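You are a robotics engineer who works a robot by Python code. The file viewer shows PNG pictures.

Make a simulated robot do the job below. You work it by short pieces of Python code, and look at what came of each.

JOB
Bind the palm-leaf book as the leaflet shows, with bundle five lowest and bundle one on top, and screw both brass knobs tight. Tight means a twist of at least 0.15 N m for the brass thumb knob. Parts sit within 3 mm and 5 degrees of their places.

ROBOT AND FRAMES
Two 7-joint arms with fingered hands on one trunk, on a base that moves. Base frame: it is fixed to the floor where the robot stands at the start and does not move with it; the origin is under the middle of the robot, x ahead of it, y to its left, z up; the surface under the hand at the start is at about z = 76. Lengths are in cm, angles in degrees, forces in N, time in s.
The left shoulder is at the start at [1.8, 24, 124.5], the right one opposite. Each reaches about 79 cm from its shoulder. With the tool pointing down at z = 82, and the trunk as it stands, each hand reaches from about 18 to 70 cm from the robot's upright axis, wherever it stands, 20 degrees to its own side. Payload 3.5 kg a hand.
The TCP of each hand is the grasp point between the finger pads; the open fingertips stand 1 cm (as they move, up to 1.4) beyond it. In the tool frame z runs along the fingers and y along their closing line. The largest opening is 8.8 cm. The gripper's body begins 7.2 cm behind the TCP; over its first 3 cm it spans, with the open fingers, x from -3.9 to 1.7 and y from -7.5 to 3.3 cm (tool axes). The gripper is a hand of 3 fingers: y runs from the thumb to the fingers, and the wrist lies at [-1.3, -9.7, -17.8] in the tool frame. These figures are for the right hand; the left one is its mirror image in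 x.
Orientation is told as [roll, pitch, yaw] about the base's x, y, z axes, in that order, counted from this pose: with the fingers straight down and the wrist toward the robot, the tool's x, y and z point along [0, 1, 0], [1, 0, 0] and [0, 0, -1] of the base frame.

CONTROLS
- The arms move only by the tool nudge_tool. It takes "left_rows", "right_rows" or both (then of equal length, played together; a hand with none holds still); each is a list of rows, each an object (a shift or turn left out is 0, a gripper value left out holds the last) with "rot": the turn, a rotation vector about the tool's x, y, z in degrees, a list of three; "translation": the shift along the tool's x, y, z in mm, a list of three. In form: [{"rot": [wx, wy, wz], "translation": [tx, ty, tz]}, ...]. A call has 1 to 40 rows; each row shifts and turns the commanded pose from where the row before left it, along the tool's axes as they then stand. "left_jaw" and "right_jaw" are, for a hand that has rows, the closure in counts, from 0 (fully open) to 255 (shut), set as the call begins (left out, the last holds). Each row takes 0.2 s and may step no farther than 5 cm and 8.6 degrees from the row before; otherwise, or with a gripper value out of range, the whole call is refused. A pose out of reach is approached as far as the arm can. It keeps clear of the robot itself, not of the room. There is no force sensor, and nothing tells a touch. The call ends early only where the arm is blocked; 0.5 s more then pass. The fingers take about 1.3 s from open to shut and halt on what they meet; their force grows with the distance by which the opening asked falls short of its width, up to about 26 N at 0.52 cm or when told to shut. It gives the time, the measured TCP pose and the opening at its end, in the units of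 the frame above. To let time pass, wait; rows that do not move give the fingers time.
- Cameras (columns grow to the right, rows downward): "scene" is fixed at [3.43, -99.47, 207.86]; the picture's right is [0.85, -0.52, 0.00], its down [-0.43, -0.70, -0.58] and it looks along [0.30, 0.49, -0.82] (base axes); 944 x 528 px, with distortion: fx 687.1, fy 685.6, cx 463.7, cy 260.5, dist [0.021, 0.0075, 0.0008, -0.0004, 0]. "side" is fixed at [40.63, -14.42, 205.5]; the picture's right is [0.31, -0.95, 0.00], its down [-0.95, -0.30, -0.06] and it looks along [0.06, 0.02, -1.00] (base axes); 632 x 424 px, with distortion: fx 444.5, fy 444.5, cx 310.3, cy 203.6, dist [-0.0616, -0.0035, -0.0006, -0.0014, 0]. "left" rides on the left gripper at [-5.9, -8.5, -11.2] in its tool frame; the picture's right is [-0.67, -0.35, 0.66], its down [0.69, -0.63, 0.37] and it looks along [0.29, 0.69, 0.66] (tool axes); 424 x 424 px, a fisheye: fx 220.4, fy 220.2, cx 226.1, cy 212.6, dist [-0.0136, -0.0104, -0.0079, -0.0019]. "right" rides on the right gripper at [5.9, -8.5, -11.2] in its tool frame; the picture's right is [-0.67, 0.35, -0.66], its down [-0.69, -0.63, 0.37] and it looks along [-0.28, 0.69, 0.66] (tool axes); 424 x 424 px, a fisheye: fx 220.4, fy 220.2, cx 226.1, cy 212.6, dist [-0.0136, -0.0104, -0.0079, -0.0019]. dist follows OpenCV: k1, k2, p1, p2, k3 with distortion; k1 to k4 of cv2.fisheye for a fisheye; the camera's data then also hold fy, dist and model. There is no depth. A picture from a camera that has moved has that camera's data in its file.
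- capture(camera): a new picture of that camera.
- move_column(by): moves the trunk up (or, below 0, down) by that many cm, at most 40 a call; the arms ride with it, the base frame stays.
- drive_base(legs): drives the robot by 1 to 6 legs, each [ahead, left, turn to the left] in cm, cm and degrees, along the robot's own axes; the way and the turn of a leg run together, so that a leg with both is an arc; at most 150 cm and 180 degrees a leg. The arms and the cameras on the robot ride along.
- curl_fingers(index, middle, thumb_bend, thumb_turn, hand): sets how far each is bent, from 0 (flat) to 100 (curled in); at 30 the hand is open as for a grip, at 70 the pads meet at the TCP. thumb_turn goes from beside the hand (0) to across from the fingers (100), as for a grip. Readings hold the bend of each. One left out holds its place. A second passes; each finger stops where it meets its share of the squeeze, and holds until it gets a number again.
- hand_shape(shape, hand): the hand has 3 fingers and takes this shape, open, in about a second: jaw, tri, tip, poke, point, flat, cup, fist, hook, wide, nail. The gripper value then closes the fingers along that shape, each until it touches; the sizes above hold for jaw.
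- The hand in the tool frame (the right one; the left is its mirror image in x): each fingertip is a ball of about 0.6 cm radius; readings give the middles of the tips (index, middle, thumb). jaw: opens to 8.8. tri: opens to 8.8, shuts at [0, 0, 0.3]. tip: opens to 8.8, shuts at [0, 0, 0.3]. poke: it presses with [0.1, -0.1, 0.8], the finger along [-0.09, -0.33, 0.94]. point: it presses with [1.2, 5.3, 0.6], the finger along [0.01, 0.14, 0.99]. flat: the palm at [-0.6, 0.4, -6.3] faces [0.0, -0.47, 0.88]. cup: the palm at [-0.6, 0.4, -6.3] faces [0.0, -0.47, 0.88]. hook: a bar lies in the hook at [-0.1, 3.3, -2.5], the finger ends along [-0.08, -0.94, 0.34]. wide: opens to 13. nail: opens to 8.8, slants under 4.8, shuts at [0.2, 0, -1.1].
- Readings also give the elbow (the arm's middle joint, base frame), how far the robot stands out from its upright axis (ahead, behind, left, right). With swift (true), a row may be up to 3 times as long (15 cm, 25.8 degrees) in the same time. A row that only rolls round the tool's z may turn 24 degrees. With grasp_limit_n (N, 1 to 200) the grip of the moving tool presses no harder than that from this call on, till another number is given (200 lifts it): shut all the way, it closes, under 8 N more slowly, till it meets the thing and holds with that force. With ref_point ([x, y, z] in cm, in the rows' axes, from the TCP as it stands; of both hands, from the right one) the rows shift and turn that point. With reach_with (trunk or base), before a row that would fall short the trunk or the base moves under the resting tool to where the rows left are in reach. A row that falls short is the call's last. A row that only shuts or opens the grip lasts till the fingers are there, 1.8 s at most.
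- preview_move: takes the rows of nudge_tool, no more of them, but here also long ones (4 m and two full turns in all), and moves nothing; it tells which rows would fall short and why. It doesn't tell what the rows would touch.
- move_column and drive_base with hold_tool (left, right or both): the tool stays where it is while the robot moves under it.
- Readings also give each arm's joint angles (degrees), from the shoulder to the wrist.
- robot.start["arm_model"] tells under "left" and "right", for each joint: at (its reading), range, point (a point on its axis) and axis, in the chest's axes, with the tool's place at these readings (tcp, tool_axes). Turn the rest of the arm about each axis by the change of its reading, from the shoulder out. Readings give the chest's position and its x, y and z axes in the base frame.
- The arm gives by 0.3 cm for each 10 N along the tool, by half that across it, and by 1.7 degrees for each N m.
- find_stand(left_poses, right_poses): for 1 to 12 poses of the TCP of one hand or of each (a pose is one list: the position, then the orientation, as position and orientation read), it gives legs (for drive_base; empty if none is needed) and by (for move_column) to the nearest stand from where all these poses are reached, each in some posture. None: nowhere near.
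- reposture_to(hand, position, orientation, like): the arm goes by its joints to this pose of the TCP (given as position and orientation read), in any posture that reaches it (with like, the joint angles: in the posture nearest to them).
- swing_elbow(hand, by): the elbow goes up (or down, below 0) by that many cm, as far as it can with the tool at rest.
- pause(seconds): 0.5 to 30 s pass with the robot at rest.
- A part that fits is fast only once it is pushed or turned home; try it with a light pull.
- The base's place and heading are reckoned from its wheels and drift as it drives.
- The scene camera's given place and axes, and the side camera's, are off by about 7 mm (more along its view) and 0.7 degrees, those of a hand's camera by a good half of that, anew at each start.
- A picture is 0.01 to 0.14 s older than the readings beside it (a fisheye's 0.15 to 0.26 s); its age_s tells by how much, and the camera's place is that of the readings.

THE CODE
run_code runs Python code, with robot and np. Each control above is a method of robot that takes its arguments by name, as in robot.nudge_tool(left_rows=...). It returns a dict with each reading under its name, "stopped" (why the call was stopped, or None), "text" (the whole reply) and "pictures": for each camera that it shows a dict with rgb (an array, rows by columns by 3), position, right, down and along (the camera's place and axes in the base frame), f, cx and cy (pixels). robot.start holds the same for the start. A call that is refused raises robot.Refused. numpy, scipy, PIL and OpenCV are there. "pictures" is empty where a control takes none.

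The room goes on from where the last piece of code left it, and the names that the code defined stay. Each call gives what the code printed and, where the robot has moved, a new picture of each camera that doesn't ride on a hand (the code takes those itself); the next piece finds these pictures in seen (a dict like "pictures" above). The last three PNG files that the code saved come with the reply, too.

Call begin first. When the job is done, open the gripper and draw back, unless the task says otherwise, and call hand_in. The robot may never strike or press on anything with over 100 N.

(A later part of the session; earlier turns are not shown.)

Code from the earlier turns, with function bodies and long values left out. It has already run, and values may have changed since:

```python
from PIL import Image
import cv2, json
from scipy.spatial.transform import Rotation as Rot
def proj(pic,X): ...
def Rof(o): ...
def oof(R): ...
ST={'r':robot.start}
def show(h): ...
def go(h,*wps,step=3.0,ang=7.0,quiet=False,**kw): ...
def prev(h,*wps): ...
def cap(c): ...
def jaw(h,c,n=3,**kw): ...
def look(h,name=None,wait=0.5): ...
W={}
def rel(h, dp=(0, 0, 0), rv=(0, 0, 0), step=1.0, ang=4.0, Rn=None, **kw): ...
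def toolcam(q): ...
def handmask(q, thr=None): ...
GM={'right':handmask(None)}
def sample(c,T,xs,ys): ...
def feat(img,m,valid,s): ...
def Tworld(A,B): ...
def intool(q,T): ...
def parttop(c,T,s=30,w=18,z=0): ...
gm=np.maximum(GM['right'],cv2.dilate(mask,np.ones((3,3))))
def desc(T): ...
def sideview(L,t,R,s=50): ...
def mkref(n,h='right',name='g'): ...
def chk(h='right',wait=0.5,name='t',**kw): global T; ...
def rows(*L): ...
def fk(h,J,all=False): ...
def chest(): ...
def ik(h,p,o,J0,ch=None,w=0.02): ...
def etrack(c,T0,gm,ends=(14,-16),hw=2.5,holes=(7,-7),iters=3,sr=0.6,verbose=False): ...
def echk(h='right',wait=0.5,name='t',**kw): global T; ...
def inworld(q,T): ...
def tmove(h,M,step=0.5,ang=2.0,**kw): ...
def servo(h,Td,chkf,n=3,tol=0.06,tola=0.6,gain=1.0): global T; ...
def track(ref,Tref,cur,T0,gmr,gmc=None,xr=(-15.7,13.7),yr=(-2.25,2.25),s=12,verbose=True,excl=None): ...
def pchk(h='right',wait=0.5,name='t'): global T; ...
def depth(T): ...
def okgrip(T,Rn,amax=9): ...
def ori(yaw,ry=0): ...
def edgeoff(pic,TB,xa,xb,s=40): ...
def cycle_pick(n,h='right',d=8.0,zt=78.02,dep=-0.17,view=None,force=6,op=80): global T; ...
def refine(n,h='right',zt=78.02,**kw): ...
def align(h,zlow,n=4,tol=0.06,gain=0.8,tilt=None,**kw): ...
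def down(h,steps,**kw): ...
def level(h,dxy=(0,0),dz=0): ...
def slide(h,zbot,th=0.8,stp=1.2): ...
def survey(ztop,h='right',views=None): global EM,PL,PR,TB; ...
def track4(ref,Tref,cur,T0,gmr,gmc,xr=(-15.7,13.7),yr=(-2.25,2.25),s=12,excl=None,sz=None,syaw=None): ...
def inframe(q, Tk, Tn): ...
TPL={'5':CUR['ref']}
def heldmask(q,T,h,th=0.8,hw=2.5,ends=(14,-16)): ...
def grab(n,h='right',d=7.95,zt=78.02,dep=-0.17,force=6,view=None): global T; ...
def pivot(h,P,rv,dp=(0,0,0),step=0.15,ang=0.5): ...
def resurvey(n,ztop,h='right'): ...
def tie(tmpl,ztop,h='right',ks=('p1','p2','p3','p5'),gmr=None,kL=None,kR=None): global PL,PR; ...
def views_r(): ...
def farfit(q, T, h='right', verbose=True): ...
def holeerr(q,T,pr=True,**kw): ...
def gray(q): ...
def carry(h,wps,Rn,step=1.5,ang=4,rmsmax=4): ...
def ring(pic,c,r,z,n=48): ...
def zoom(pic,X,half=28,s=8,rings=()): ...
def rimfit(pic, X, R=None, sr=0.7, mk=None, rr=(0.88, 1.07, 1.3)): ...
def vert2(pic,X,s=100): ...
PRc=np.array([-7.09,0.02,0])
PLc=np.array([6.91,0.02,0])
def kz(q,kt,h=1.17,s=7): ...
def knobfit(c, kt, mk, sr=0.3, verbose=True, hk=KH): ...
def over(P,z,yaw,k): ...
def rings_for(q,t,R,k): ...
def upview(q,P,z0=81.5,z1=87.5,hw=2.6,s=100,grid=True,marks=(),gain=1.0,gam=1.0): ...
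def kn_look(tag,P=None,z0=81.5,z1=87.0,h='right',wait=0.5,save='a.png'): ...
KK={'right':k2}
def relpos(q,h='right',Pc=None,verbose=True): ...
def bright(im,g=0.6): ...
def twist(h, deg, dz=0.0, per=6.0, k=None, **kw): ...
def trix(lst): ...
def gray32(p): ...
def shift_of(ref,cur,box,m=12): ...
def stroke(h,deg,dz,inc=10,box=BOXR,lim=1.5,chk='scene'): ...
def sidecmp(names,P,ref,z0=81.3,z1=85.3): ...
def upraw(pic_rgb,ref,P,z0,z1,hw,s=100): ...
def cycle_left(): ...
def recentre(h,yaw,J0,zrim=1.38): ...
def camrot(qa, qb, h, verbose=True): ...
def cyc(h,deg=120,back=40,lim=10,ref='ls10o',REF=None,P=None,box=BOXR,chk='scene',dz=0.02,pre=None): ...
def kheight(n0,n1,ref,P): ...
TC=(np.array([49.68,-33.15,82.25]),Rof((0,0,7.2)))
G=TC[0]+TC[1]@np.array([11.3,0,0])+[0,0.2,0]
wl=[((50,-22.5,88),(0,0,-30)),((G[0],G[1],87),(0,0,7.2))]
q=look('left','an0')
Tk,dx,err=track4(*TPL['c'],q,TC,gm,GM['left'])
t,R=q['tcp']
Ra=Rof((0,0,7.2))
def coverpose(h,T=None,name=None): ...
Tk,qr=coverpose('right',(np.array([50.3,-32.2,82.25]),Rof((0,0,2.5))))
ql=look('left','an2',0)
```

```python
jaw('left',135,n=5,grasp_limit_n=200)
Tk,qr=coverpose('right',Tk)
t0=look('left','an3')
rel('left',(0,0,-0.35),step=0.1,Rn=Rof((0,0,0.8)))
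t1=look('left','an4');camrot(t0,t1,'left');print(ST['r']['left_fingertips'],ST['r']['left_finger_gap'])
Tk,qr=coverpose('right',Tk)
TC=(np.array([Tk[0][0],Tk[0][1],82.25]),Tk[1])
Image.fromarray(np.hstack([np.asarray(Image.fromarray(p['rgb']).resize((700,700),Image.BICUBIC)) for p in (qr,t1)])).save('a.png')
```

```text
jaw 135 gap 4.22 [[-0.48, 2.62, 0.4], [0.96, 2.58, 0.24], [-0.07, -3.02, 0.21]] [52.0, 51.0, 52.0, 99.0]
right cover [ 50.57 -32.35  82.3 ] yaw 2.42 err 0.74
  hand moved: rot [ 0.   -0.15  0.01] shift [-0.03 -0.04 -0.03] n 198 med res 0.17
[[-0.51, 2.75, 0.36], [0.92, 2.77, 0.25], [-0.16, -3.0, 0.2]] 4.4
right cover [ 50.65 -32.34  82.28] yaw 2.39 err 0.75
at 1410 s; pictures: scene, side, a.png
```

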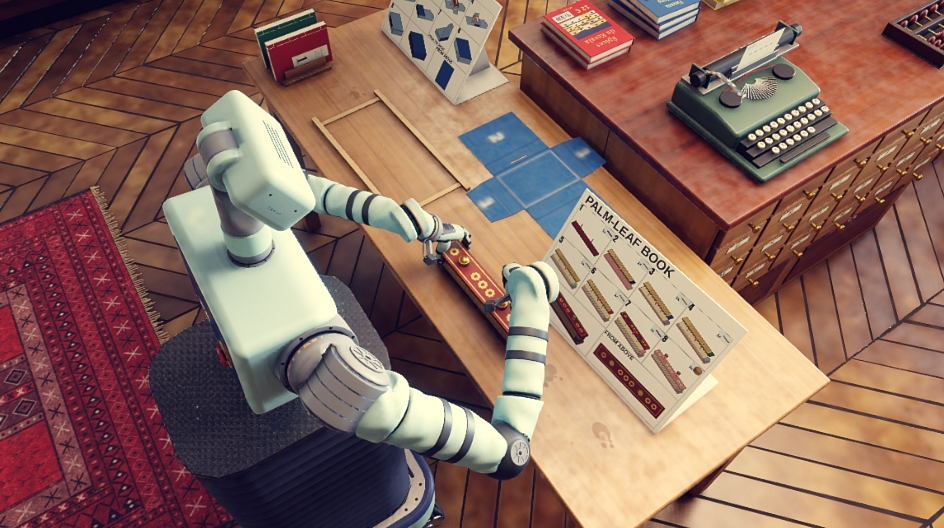

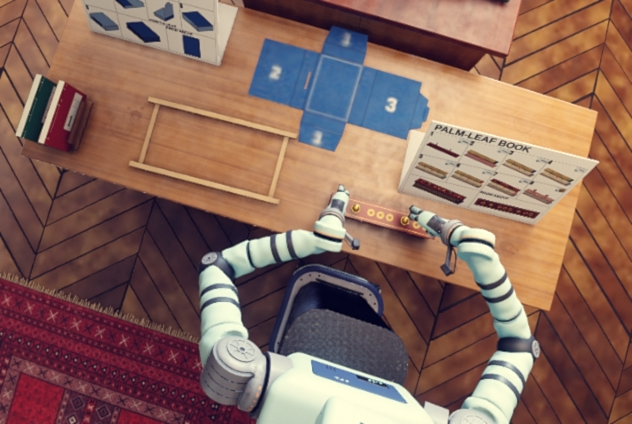

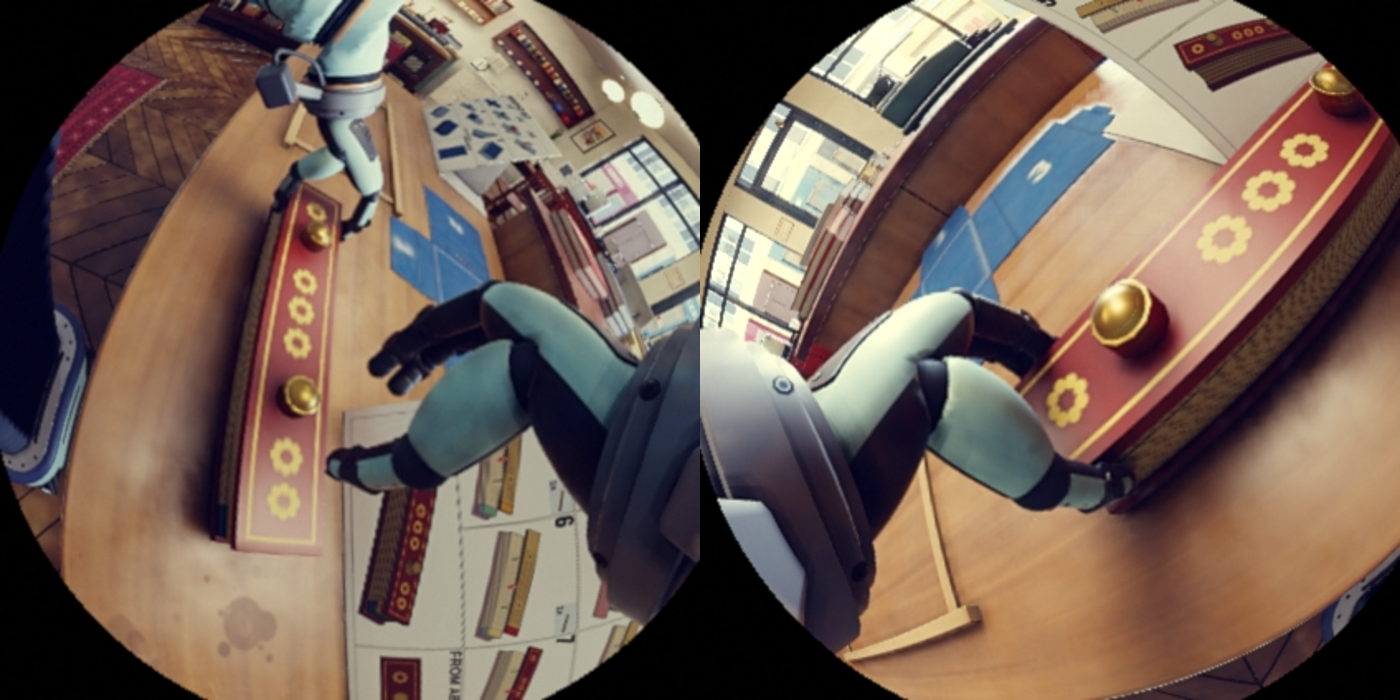

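```python
PRw=TC[0]+TC[1]@PRc;Rr=Rof((0,0,90))
go('right',over(PRw,87,90,KK['right']),step=1.5,quiet=True)
for z in (3.0,1.3,1.15):
    q=look('right');d,Tk=relpos(q,'right',PRc);t,Rn=q['tcp']
    rel('right',np.array([0,0,z])-d,np.degrees(Rot.from_matrix(Rr@Rn.T).as_rotvec()),step=0.7,Rn=Rn)
q=look('right','rt0');d,Tk=relpos(q,'right',PRc)
P=Tk[0]+Tk[1]@PRc;X,sc=rimfit(q,P+[0,0,1.2],sr=0.4);t,R=q['tcp'];print('rim-post',X-P,sc,'in tool',R.T@(X-t))
Image.fromarray(bright(kz(q,KK['right']+[0,0,-0.05]),0.8)).save('a.png');show('right')
```

```text
knob rim - post foot [ 0.04 -0.11  4.88] cover dx [-0.1   0.13  0.   -0.06] err 0.73
  knob rim - post foot [-0.03  0.03  3.03] cover dx [-0.16 -0.01 -0.07  0.1 ] err 0.84
  knob rim - post foot [0.   0.   1.32] cover dx [-0.06 -0.01 -0.05  0.02] err 0.84
  knob rim - post foot [0.09 0.01 1.08] cover dx [-0.08  0.12  0.07  0.13] err 0.85
rim-post [0.21 0.3  1.2 ] 0.3558537 in tool [-0.29  0.29 -0.22]
right t 1416.2 [50.82, -39.47, 83.13] [-0.2, -0.4, 89.9] gap 4.1 J [40.2, 27.2, -35.8, 87.3, 96.2, -88.2, -24.4] elb [28.97, -66.67, 98.54]
at 1416 s; pictures: scene, side, a.png
```

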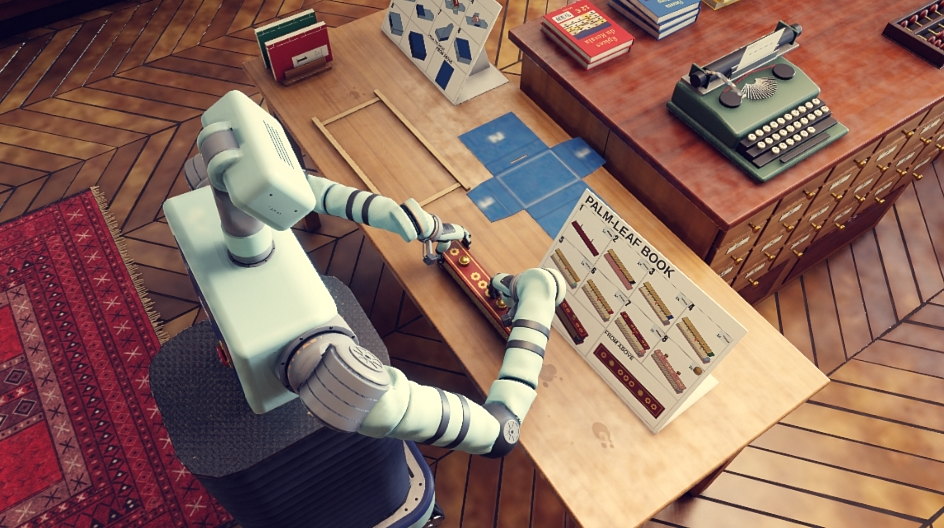

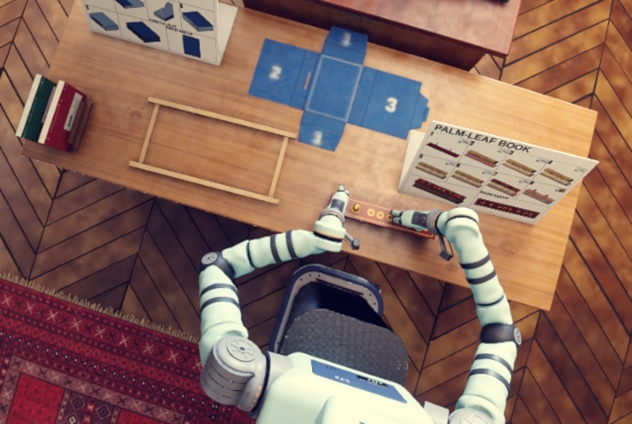

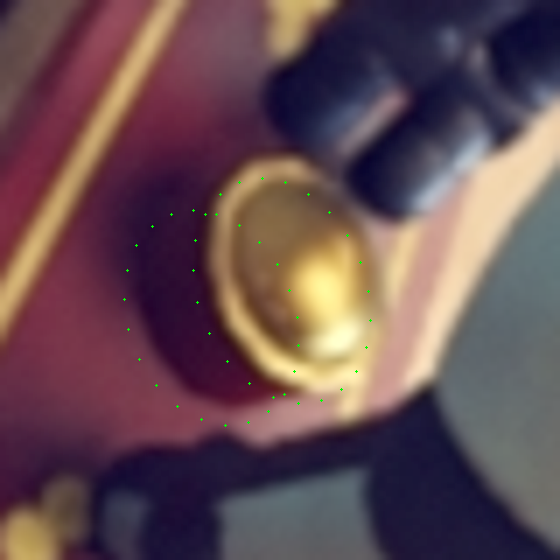

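```python
def rim_ray(n,h,T0,Pc,hz=1.35,show_=None):
    q=W[n];Tk,dx,err=track4(*TPL['c'],q,T0,gm,GM[h])
    X,sc=rimfit(q,Tk[0]+Tk[1]@Pc+[0,0,hz],sr=0.5)
    c=Tk[1].T@(q['position']-Tk[0]);x=Tk[1].T@(X-Tk[0])
    print(n,'rim in cover frame',x.round(2),'score %.2f'%sc,'err %.2f'%err,'cam',c.round(1))
    if show_ is not None: show_.append(bright(zoom(q,X,24,7,[ring(q,X,1.2,X[2],24),ring(q,X,1.2,X[2]-hz,24)]),0.7))
    return c,x
def tri2(L):
    A=np.zeros((3,3));b=np.zeros(3)
    for c,x in L:
        d=x-c;w=1/np.dot(d,d);d=d/np.linalg.norm(d);M=(np.eye(3)-np.outer(d,d))*w;A+=M;b+=M@c
    return np.linalg.solve(A,b)
Tx=(np.array([49.68,-33.15,82.25]),Rof((0,0,7.2)))
rowsim=[]
for Pc in (PRc,PLc):
    S=[];L=[rim_ray(n,h,Tx,Pc,show_=S) for n,h in (('x2r','right'),('x2l','left'),('an0','left'),('x1r','right'))]
    print('=>',tri2(L).round(2),tri2(L[:2]).round(2));rowsim.append(np.hstack(S))
Image.fromarray(np.vstack(rowsim)).save('a.png')
```

```text
x2r rim in cover frame [-6.9   0.13 -1.35] score 0.60 err 0.73 cam [-10.9  -9.9 -17.1]
x2l rim in cover frame [-7.46 -0.59 -1.35] score -0.15 err 0.76 cam [ 14.   -5.4 -16.3]
an0 rim in cover frame [-6.81  0.1  -1.35] score 0.34 err 0.91 cam [  5.5  -8.5 -16.5]
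x1r rim in cover frame [-6.87  0.07 -1.35] score 0.14 err 0.83 cam [-10.6  -9.9 -12.6]
=> [-6.92 -0.16 -1.59] [-7.03 -0.4  -1.86]
x2r rim in cover frame [ 6.59 -0.53 -1.35] score -0.09 err 0.73 cam [-10.9  -9.9 -17.1]
x2l rim in cover frame [ 7.14  0.12 -1.35] score 0.61 err 0.76 cam [ 14.   -5.4 -16.3]
an0 rim in cover frame [ 7.09  0.15 -1.35] score 0.74 err 0.91 cam [  5.5  -8.5 -16.5]
x1r rim in cover frame [ 6.41 -0.51 -1.35] score -0.10 err 0.83 cam [-10.6  -9.9 -12.6]
=> [ 7.08  0.09 -1.04] [ 7.05  0.06 -1.04]
at 1416 s; pictures: a.png
```

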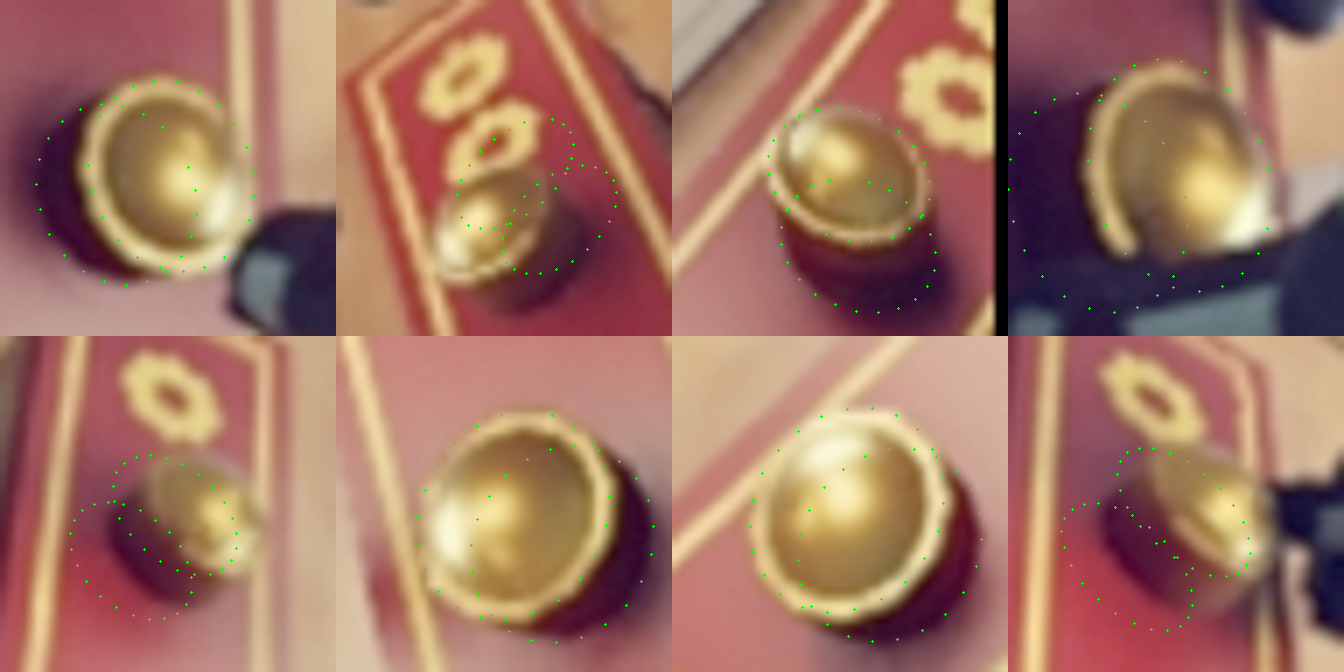

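```python
PRc=np.array([-6.86,0.18,0.]);PLc=np.array([7.12,0.15,0.])
rel('right',(0.09,0.24,0.04),step=0.1,Rn=Rr)
q=look('right','rt1');d,Tk=relpos(q,'right',PRc)
P=Tk[0]+Tk[1]@PRc;X,sc=rimfit(q,P+[0,0,1.26],sr=0.4);t,R=q['tcp'];print('rim-post',X-P,sc,'in tool',R.T@(X-t))
jaw('right',175,n=2);jaw('right',255,n=5,grasp_limit_n=18)
def tighten(h,tag,steps,inc=3.0,box=None):
    o='left' if h=='right' else 'right'
    q0=look(h,tag+'0');y0=oof(q0['tcp'][1])[2];r0=ST['r'][h+'_orientation'][2];z0=q0['tcp'][0][2];ref=gray32(cap(o))
    for i in range(1,steps+1):
        r=twist(h,inc,0,per=1.5);q=look(h,tag+'%d'%i);t,R=q['tcp']
        s,mx=shift_of(ref,gray32(cap(o)),box)
        print(i*inc,'lag %.2f (read %.2f)'%(oof(R)[2]-y0+i*inc,ST['r'][h+'_orientation'][2]-r0+i*inc),'dz %.2f'%(t[2]-z0),'gap',ST['r'][h+'_finger_gap'],ST['r'][h+'_fingertips'],'book px',s.round(1))
        if t[2]-z0>0.3 or np.linalg.norm(s)>4 or r['stopped']: print('stop');return i
    return steps
ql=look('left',None,0);u,v=proj(ql,TC[0]+TC[1]@np.array([1.2,0,0]));BOXL=(int(u-22),int(v-22),int(u+22),int(v+22))
n=tighten('right','rT',4,box=BOXL)
Image.fromarray(bright(np.hstack([kz(W[m],KK['right'],s=6) for m in ['rt1','rT0','rT%d'%n]]),0.8)).save('b.png')
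```

```text
knob rim - post foot [-0.03 -0.01  1.13] cover dx [-0.08  0.06 -0.1   0.07] err 0.83
rim-post [ 0.02 -0.02  1.26] 0.24043411 in tool [-0.22 -0.01 -0.23]
jaw 175 gap 2.91 [[0.56, 1.99, 0.22], [-0.78, 2.08, 0.35], [-0.02, -2.08, 0.2]] [58.0, 58.0, 57.0, 100.0]
jaw 255 gap 0.55 [[0.46, 0.29, 0.37], [-0.92, 0.19, 0.17], [-0.14, -0.49, -0.04]] [71.0, 72.0, 65.0, 100.0]
3.0 lag 0.14 (read 0.10) dz -0.02 gap 0.01 [[0.39, -0.37, 0.11], [-0.98, 0.68, 0.59], [-0.58, -0.14, 0.01]] book px [-1.1 -0.3]
6.0 lag -0.19 (read 0.00) dz -0.69 gap 0.03 [[0.48, -0.73, -0.14], [-1.13, 0.14, -0.08], [-0.28, 1.52, -0.81]] book px [-3.1  0.9]
9.0 lag -0.20 (read -0.20) dz -0.53 gap 0.0 [[0.64, -0.27, 0.17], [-1.14, 0.52, 0.1], [-0.29, 1.6, -0.91]] book px [-5.8  0.8]
stop
at 1426 s; pictures: scene, side, b.png
```

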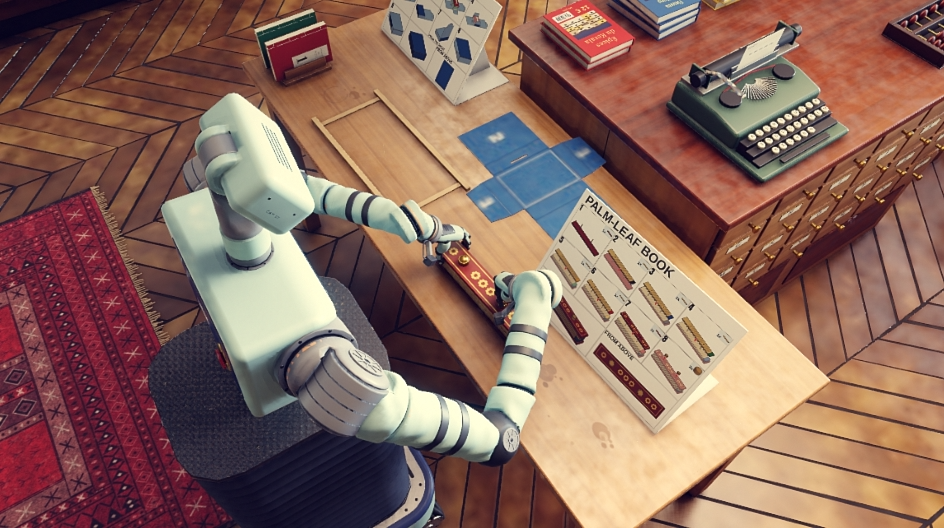

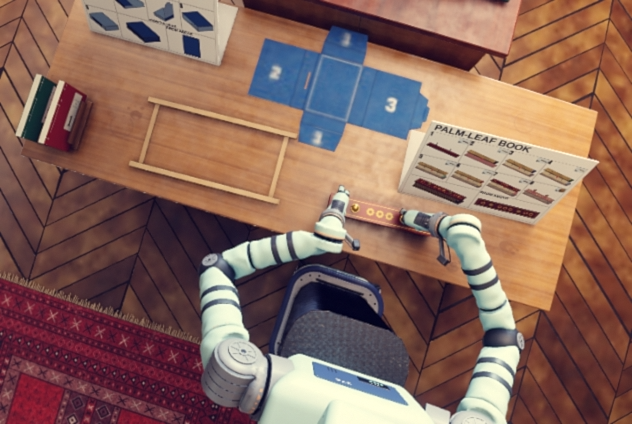

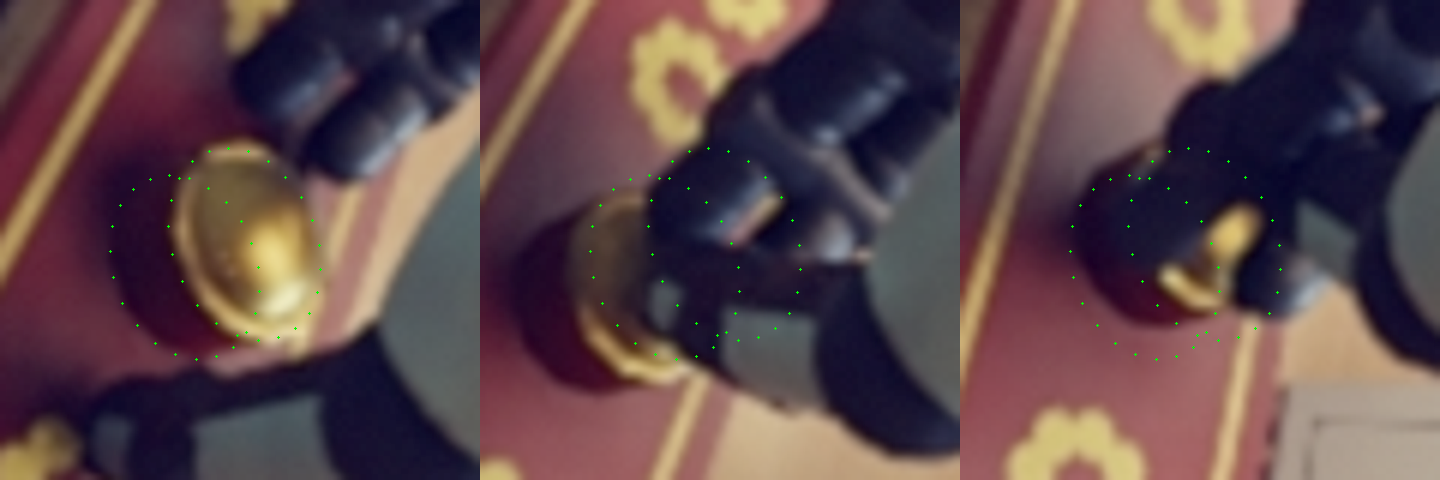

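```python
for n in ('rt1','rT0','rT1','rT2','rT3'): print(n,W[n]['tcp'][0].round(2),oof(W[n]['tcp'][1]))
rel('right',(0,0,3.5),step=0.7,Rn=Rof((0,0,81)))
jaw('right',135,n=6,grasp_limit_n=10);show('right');show('left');print(ST['r']['left_fingertips'])
Tk,qr=coverpose('right',None,'x3r');ql=look('left','x3l',0)
Image.fromarray(np.hstack([np.asarray(Image.fromarray(p['rgb']).resize((700,700),Image.BICUBIC)) for p in (qr,ql)])).save('a.png')
```

```text
rt1 [ 50.85 -39.14  83.18] [-0.19 -0.35 89.89]
rT0 [ 50.81 -38.94  84.69] [-0.44 -0.99 89.84]
rT1 [ 50.85 -38.96  84.67] [-0.23 -0.87 86.99]
rT2 [ 50.82 -39.52  84.  ] [ 0.54 -0.03 83.66]
rT3 [ 50.91 -39.93  84.16] [ 0.19 -0.01 80.64]
jaw 135 gap 3.99 [[0.5, 2.58, 0.28], [-0.89, 2.56, 0.31], [0.01, -2.83, 0.29]] [51.0, 52.0, 52.0, 100.0]
right t 1430.6 [51.05, -39.13, 86.73] [0.3, -0.5, 81.0] gap 3.99 J [40.6, 29.3, -34.6, 94.9, 92.7, -88.1, -10.1] elb [29.21, -67.81, 99.6]
left t 1430.6 [50.08, -20.55, 80.11] [0.1, -0.1, 0.9] gap 4.44 J [27.7, 32.3, -46.3, 109.9, 35.4, -95.5, 89.2] elb [23.87, 4.1, 95.84]
[[-0.51, 2.85, 0.29], [0.86, 2.81, 0.29], [0.08, -3.18, 0.21]]
right cover [ 50.78 -31.65  82.21] yaw 3.86 err 0.75
at 1431 s; pictures: scene, side, a.png
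```

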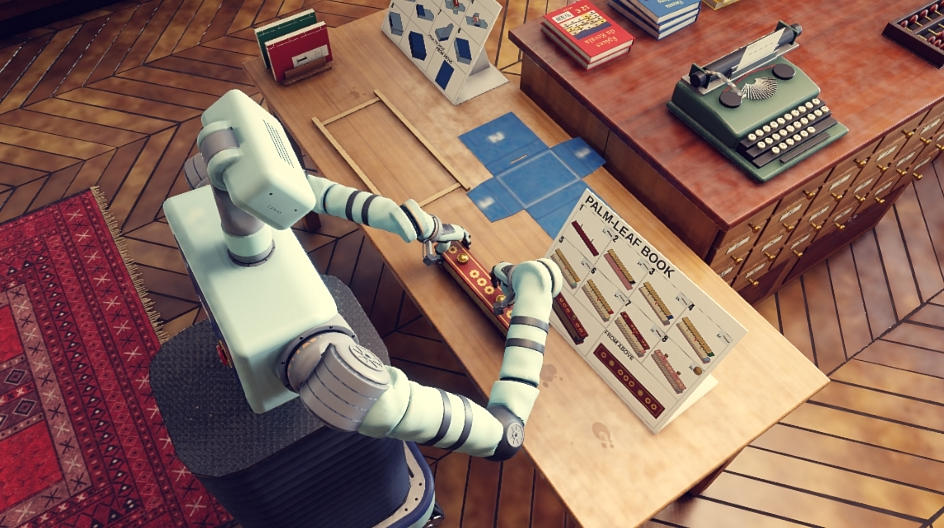

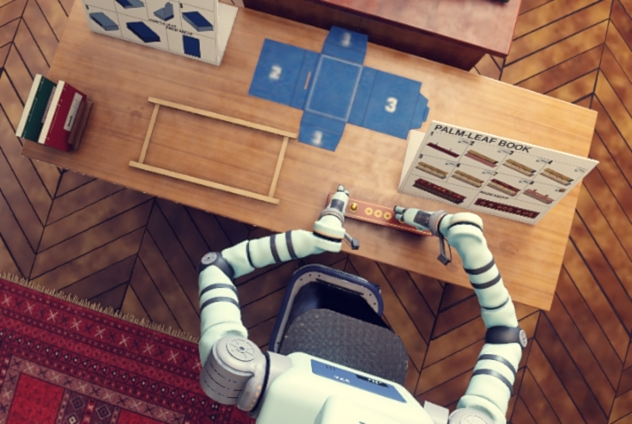

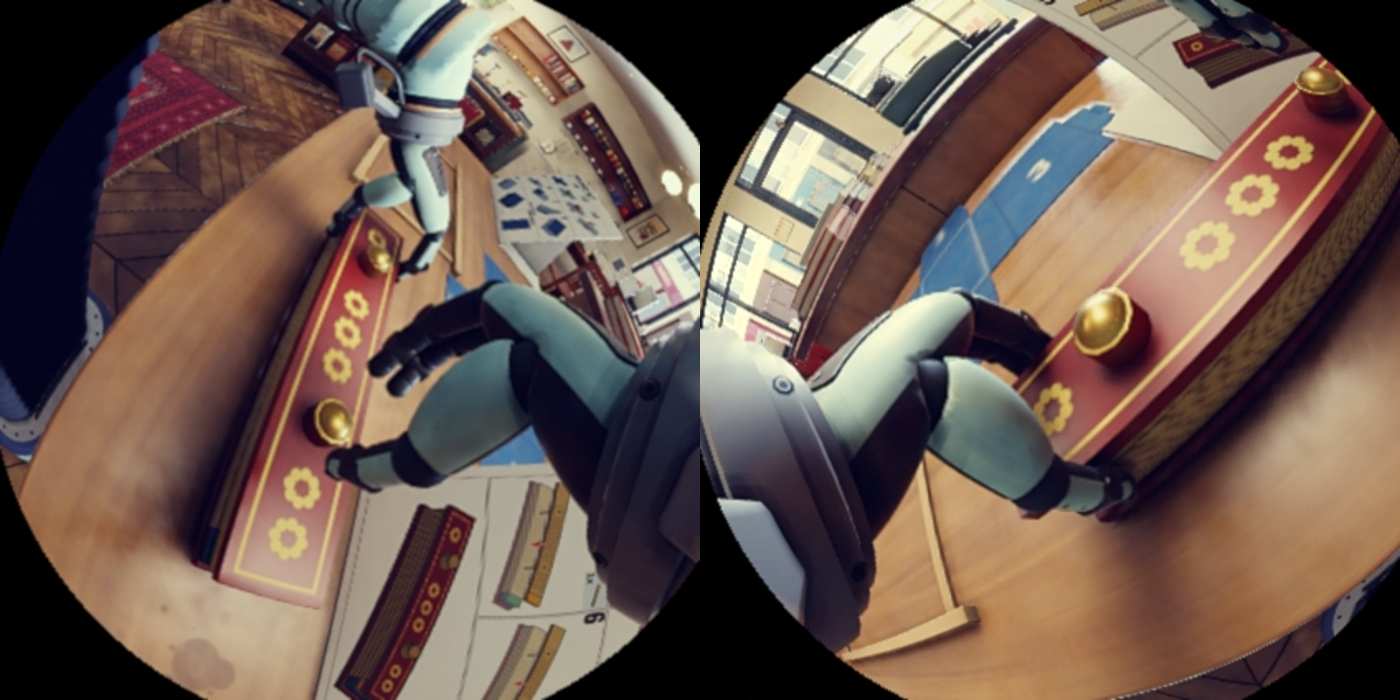

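```python
TC=(np.array([Tk[0][0],Tk[0][1],82.25]),Tk[1])
def seat(h,yaw,z=1.28,tag=None):
    Pc=PLc if h=='left' else PRc;R_=Rof((0,0,yaw))
    go(h,over(TC[0]+TC[1]@Pc,86.5,yaw,KK[h]),step=1.5,quiet=True)
    for zz in (2.8,z+0.1,z):
        q=look(h);d,Tk=relpos(q,h,Pc,verbose=False);t,Rn=q['tcp']
        rel(h,np.array([0,0,zz])-d,np.degrees(Rot.from_matrix(R_@Rn.T).as_rotvec()),step=0.7,Rn=Rn)
    for i in range(2):
        q=look(h,tag);d,Tk=relpos(q,h,Pc)
        P=Tk[0]+Tk[1]@Pc;X,sc=rimfit(q,P+[0,0,1.26],sr=0.35);t,R=q['tcp'];k=R.T@(X-t);print('  rim-post',(X-P).round(2),'%.2f'%sc,'in tool',k.round(2))
        e=k-KK[h];e[2]=0
        if np.linalg.norm(e)<0.08 or i==1 or sc<0.15: break
        rel(h,R@e,step=0.1,Rn=R)
    return q
q=seat('right',55,1.28,'ru0');z0=q['tcp'][0][2];look('left','ru0o',0)
jaw('right',175,n=2,grasp_limit_n=7)
names=['ru0']
for lim in (7,10,12):
    jaw('right',255,n=5,grasp_limit_n=lim);n='ru_%d'%lim;q=look('right',n);look('left',n+'o',0);names.append(n)
    x=camrot(W['ru0'],q,'right');print(lim,'dz %.2f'%(q['tcp'][0][2]-z0),'gap',ST['r']['right_finger_gap'])
    if x[5]>0.2 or ST['r']['right_finger_gap']<1.45: break
Pk=TC[0]+TC[1]@PRc
Image.fromarray(np.vstack([bright(np.hstack([kz(W[m],KK['right'],s=5) for m in names]),0.7),np.hstack([cv2.resize(upview(W[m+'o'],Pk,81.5,87.5,hw=3,grid=False,gam=0.6),(400,400)) for m in names])])).save('b.png')
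```

```text
knob rim - post foot [-0.04 -0.11  1.31] cover dx [-0.01 -0.07 -0.02  0.07] err 0.83
  rim-post [-0.05 -0.03  1.26] 0.41 in tool [-0.12  0.06 -0.05]
  knob rim - post foot [-0.03 -0.02  1.28] cover dx [-0.08 -0.06  0.03  0.15] err 0.81
  rim-post [-0.04 -0.03  1.26] 0.43 in tool [-0.17 -0.01 -0.08]
jaw 175 gap 2.77 [[0.43, 2.01, 0.31], [-0.9, 2.03, 0.34], [0.01, -2.07, 0.15]] [58.0, 57.0, 57.0, 100.0]
jaw 255 gap 0.0 [[0.66, 1.13, 0.57], [-0.99, 1.27, 0.75], [0.0, -1.95, 0.51]] [58.0, 61.0, 70.0, 100.0]
  hand moved: rot [ 0.17 -0.1   0.06] shift [-0.05  0.3   0.38] n 320 med res 0.27
7 dz 0.34 gap 0.0
view dir [ 0.63 -0.78] right [-0.78 -0.63  0.  ] elev 26
view dir [ 0.63 -0.78] right [-0.78 -0.63  0.  ] elev 26
at 1441 s; pictures: scene, side, b.png
```

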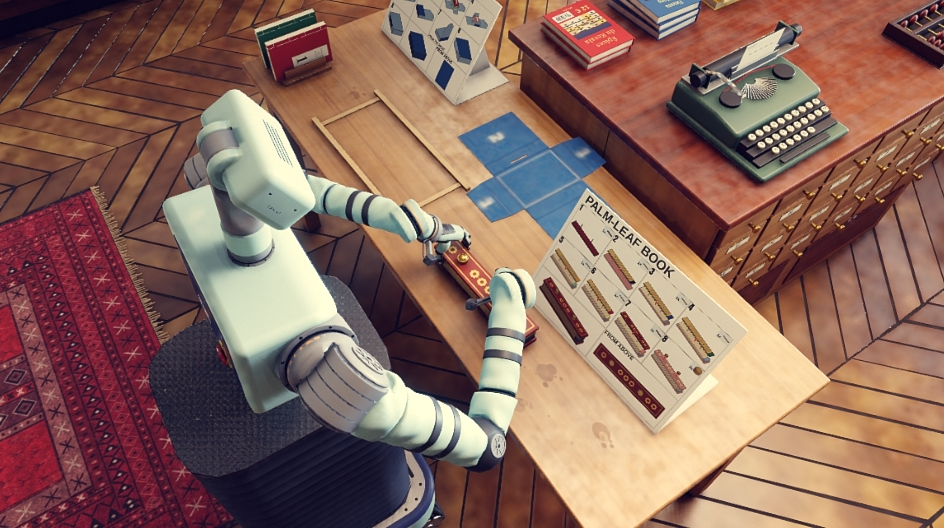

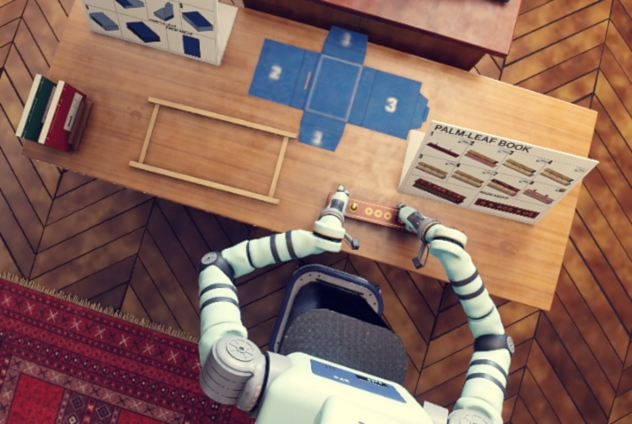

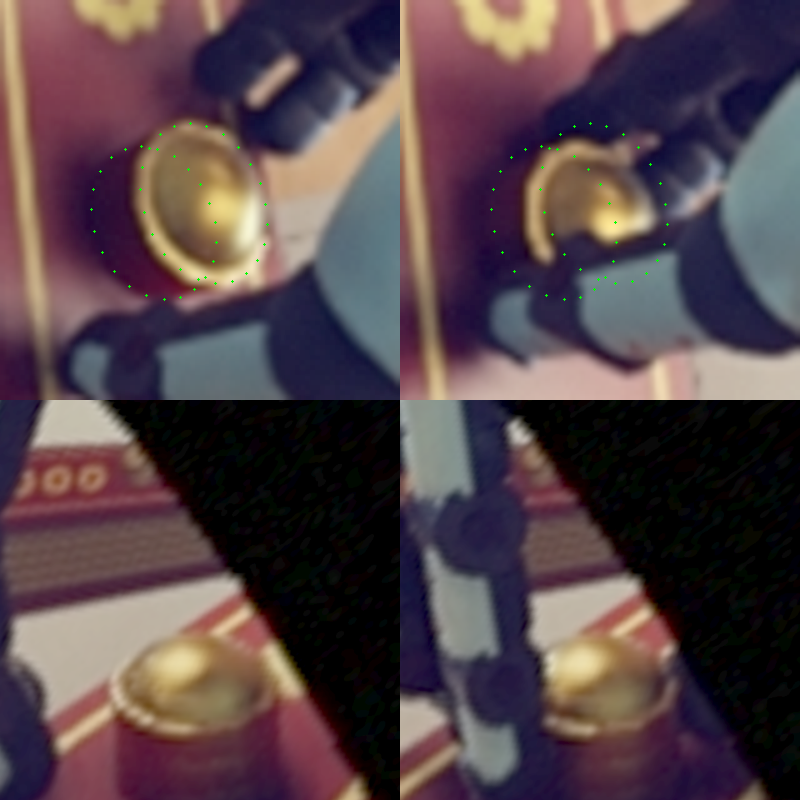

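```python
print(ST['r']['text'])
jaw('right',135,n=6,grasp_limit_n=200)
q0=look('right','rv0');relpos(q0,'right',PRc);names=['rv0'];look('left','rv0o',0)
for c in (190,200):
    jaw('right',165,n=3);jaw('right',c,n=5);n='rv_%d'%c;q=look('right',n);look('left',n+'o',0);names.append(n)
    x=camrot(q0,q,'right');print(c,'gap',ST['r']['right_finger_gap'])
    if x[5]>0.2 or ST['r']['right_finger_gap']<1.45: break
Image.fromarray(np.vstack([bright(np.hstack([kz(W[m],KK['right'],s=5) for m in names]),0.7),np.hstack([cv2.resize(upview(W[m+'o'],Pk,81.5,87.5,hw=3,grid=False,gam=0.6),(400,400)) for m in names])])).save('b.png')
```

```text
time_s: 1441.4
left_position: [50.09, -20.58, 80.13]
left_orientation: [0.0, -0.1, 0.8]
left_finger_gap: 4.44
left_shape: jaw
left_bend: [49.0, 50.0, 51.0, 99.0]
left_fingertips: [[-0.54, 2.86, 0.48], [1.06, 2.84, 0.35], [-0.09, -3.22, 0.28]]
left_joint angles: [27.8, 32.2, -46.3, 109.9, 35.5, -95.6, 89.1]
left_elbow: [23.72, 4.26, 95.89]
right_position: [51.33, -38.17, 83.64]
right_orientation: [0.4, -0.4, 55.2]
right_finger_gap: 0.0
right_shape: jaw
right_bend: [59.0, 61.0, 70.0, 100.0]
right_fingertips: [[0.72, 1.2, 0.62], [-1.04, 1.27, 0.71], [0.0, -1.84, 0.53]]
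right_joint angles: [33.9, 26.2, -36.1, 99.9, 67.2, -80.0, 14.8]
right_elbow: [26.08, -66.63, 96.59]
trunk travel left (down, up): [-27.3, 18.1]
robot x, y, heading: [5.52, -32.7, -1.0]
stands out: [50.2, 26.0, 44.3, 41.1]
chest position: [5.3, -32.6, 119.77]
chest axes: [[0.9958, -0.0136, -0.0903], [0.0136, 0.9999, -0.001], [0.0904, -0.0003, 0.9959]]
jaw 135 gap 4.01 [[0.48, 2.61, 0.37], [-0.84, 2.57, 0.26], [0.01, -2.78, 0.25]] [52.0, 51.0, 53.0, 100.0]
  knob rim - post foot [-0.03 -0.01  1.28] cover dx [ 0.03 -0.09 -0.03  0.1 ] err 0.82
jaw 165 gap 3.01 [[0.48, 2.11, 0.38], [-0.84, 2.14, 0.29], [0.07, -2.22, 0.36]] [56.0, 56.0, 57.0, 100.0]
jaw 190 gap 2.11 [[0.52, 1.7, 0.27], [-0.95, 1.71, 0.33], [0.0, -1.81, 0.26]] [60.0, 60.0, 61.0, 100.0]
  hand moved: rot [ 0.01 -0.04 -0.02] shift [-0.06  0.02  0.03] n 315 med res 0.15
190 gap 2.33
jaw 165 gap 2.8 [[0.55, 2.14, 0.42], [-0.86, 2.11, 0.19], [0.02, -2.25, 0.3]] [56.0, 56.0, 57.0, 100.0]
jaw 200 gap 1.98 [[0.46, 1.54, 0.43], [-1.02, 1.59, 0.33], [-0.01, -1.76, 0.32]] [60.0, 61.0, 61.0, 100.0]
  hand moved: rot [0.06 0.02 0.02] shift [-0.1   0.    0.03] n 315 med res 0.12
200 gap 1.93
view dir [ 0.63 -0.78] right [-0.78 -0.63  0.  ] elev 26
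view dir [ 0.63 -0.78] right [-0.78 -0.63  0.  ] elev 26
view dir [ 0.63 -0.78] right [-0.78 -0.63  0.  ] elev 26
at 1451 s; pictures: scene, side, b.png
```

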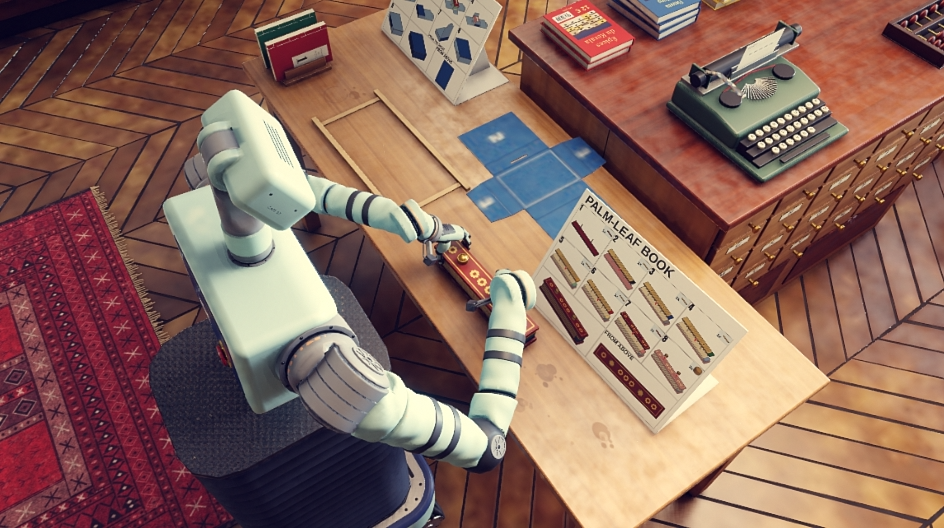

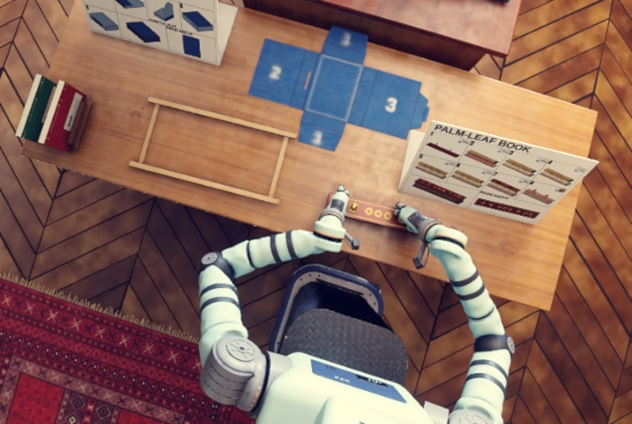

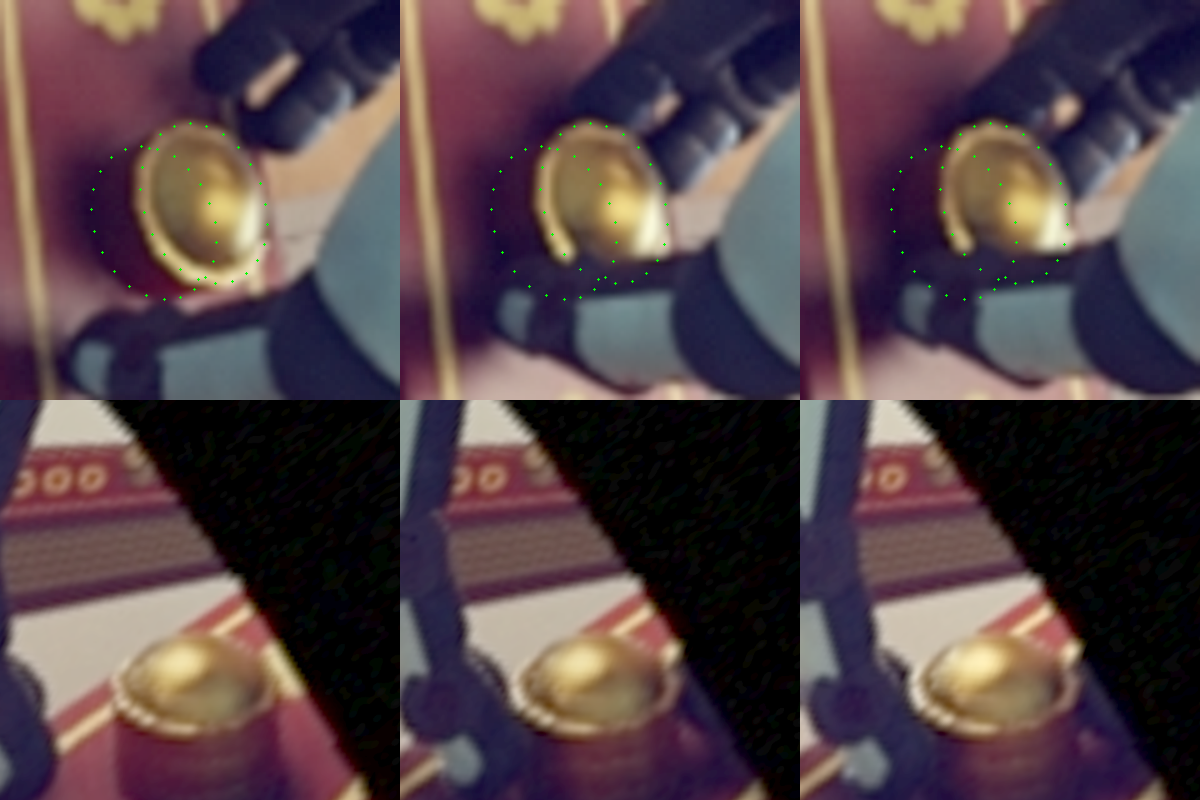

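```python
jaw('right',170,n=3);jaw('right',214,n=5);q=look('right','rw_a');camrot(q0,q,'right')
ql=look('left',None,0);u,v=proj(ql,TC[0]+TC[1]@np.array([1.2,0,0]));BOXL=(int(u-22),int(v-22),int(u+22),int(v+22))
n=tighten('right','rW',7,box=BOXL)
qa=look('right','rW_A');jaw('right',150,n=4);qb=look('right','rW_B');camrot(qa,qb,'right')
print(oof(qa['tcp'][1]),oof(qb['tcp'][1]))
Image.fromarray(bright(np.hstack([kz(W[m],KK['right'],s=5) for m in ['rW0','rW%d'%(n//2),'rW%d'%n,'rW_B']]),0.7)).save('b.png')
```

```text
jaw 170 gap 2.81 [[0.5, 1.96, 0.34], [-0.87, 2.04, 0.3], [-0.02, -2.09, 0.29]] [57.0, 57.0, 58.0, 100.0]
jaw 214 gap 1.52 [[0.69, 1.49, 0.4], [-0.93, 1.54, 0.38], [-0.03, -1.75, 0.34]] [61.0, 60.0, 64.0, 100.0]
  hand moved: rot [0.07 0.07 0.13] shift [-0.11  0.05  0.02] n 315 med res 0.12
3.0 lag -0.28 (read -0.20) dz -0.02 gap 1.6 [[0.59, 1.55, 0.25], [-0.9, 1.6, 0.38], [-0.05, -1.66, 0.36]] book px [-0.2 -0.3]
6.0 lag -0.34 (read -0.30) dz -0.13 gap 1.6 [[0.59, 1.55, 0.25], [-0.9, 1.6, 0.38], [-0.05, -1.66, 0.36]] book px [-0.  -0.3]
9.0 lag -0.18 (read -0.20) dz -0.05 gap 1.6 [[0.59, 1.55, 0.25], [-0.9, 1.6, 0.38], [-0.05, -1.66, 0.36]] book px [-0.  -0.4]
12.0 lag -0.40 (read -0.40) dz -0.02 gap 1.6 [[0.59, 1.55, 0.25], [-0.97, 1.68, 0.34], [-0.05, -1.66, 0.36]] book px [ 0.3 -0.6]
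15.0 lag -0.00 (read 0.00) dz -0.05 gap 1.55 [[0.62, 1.41, 0.26], [-0.97, 1.68, 0.34], [-0.05, -1.66, 0.36]] book px [ 0.1 -0.8]
18.0 lag -0.32 (read -0.10) dz -0.05 gap 1.67 [[0.62, 1.41, 0.26], [-0.93, 1.56, 0.39], [-0.05, -1.66, 0.36]] book px [-0.1 -1.1]
21.0 lag -0.10 (read -0.10) dz -0.01 gap 1.68 [[0.62, 1.41, 0.26], [-0.93, 1.56, 0.42], [-0.05, -1.66, 0.36]] book px [ 0.  -1.2]
jaw 150 gap 3.46 [[0.48, 2.4, 0.29], [-0.86, 2.42, 0.23], [0.07, -2.4, 0.31]] [54.0, 53.0, 55.0, 100.0]
  hand moved: rot [-0.12 -0.02 -0.15] shift [ 0.1  -0.15 -0.02] n 277 med res 0.43
[ 0.36  0.1  34.24] [ 0.18  0.14 34.12]
at 1467 s; pictures: scene, side, b.png
```

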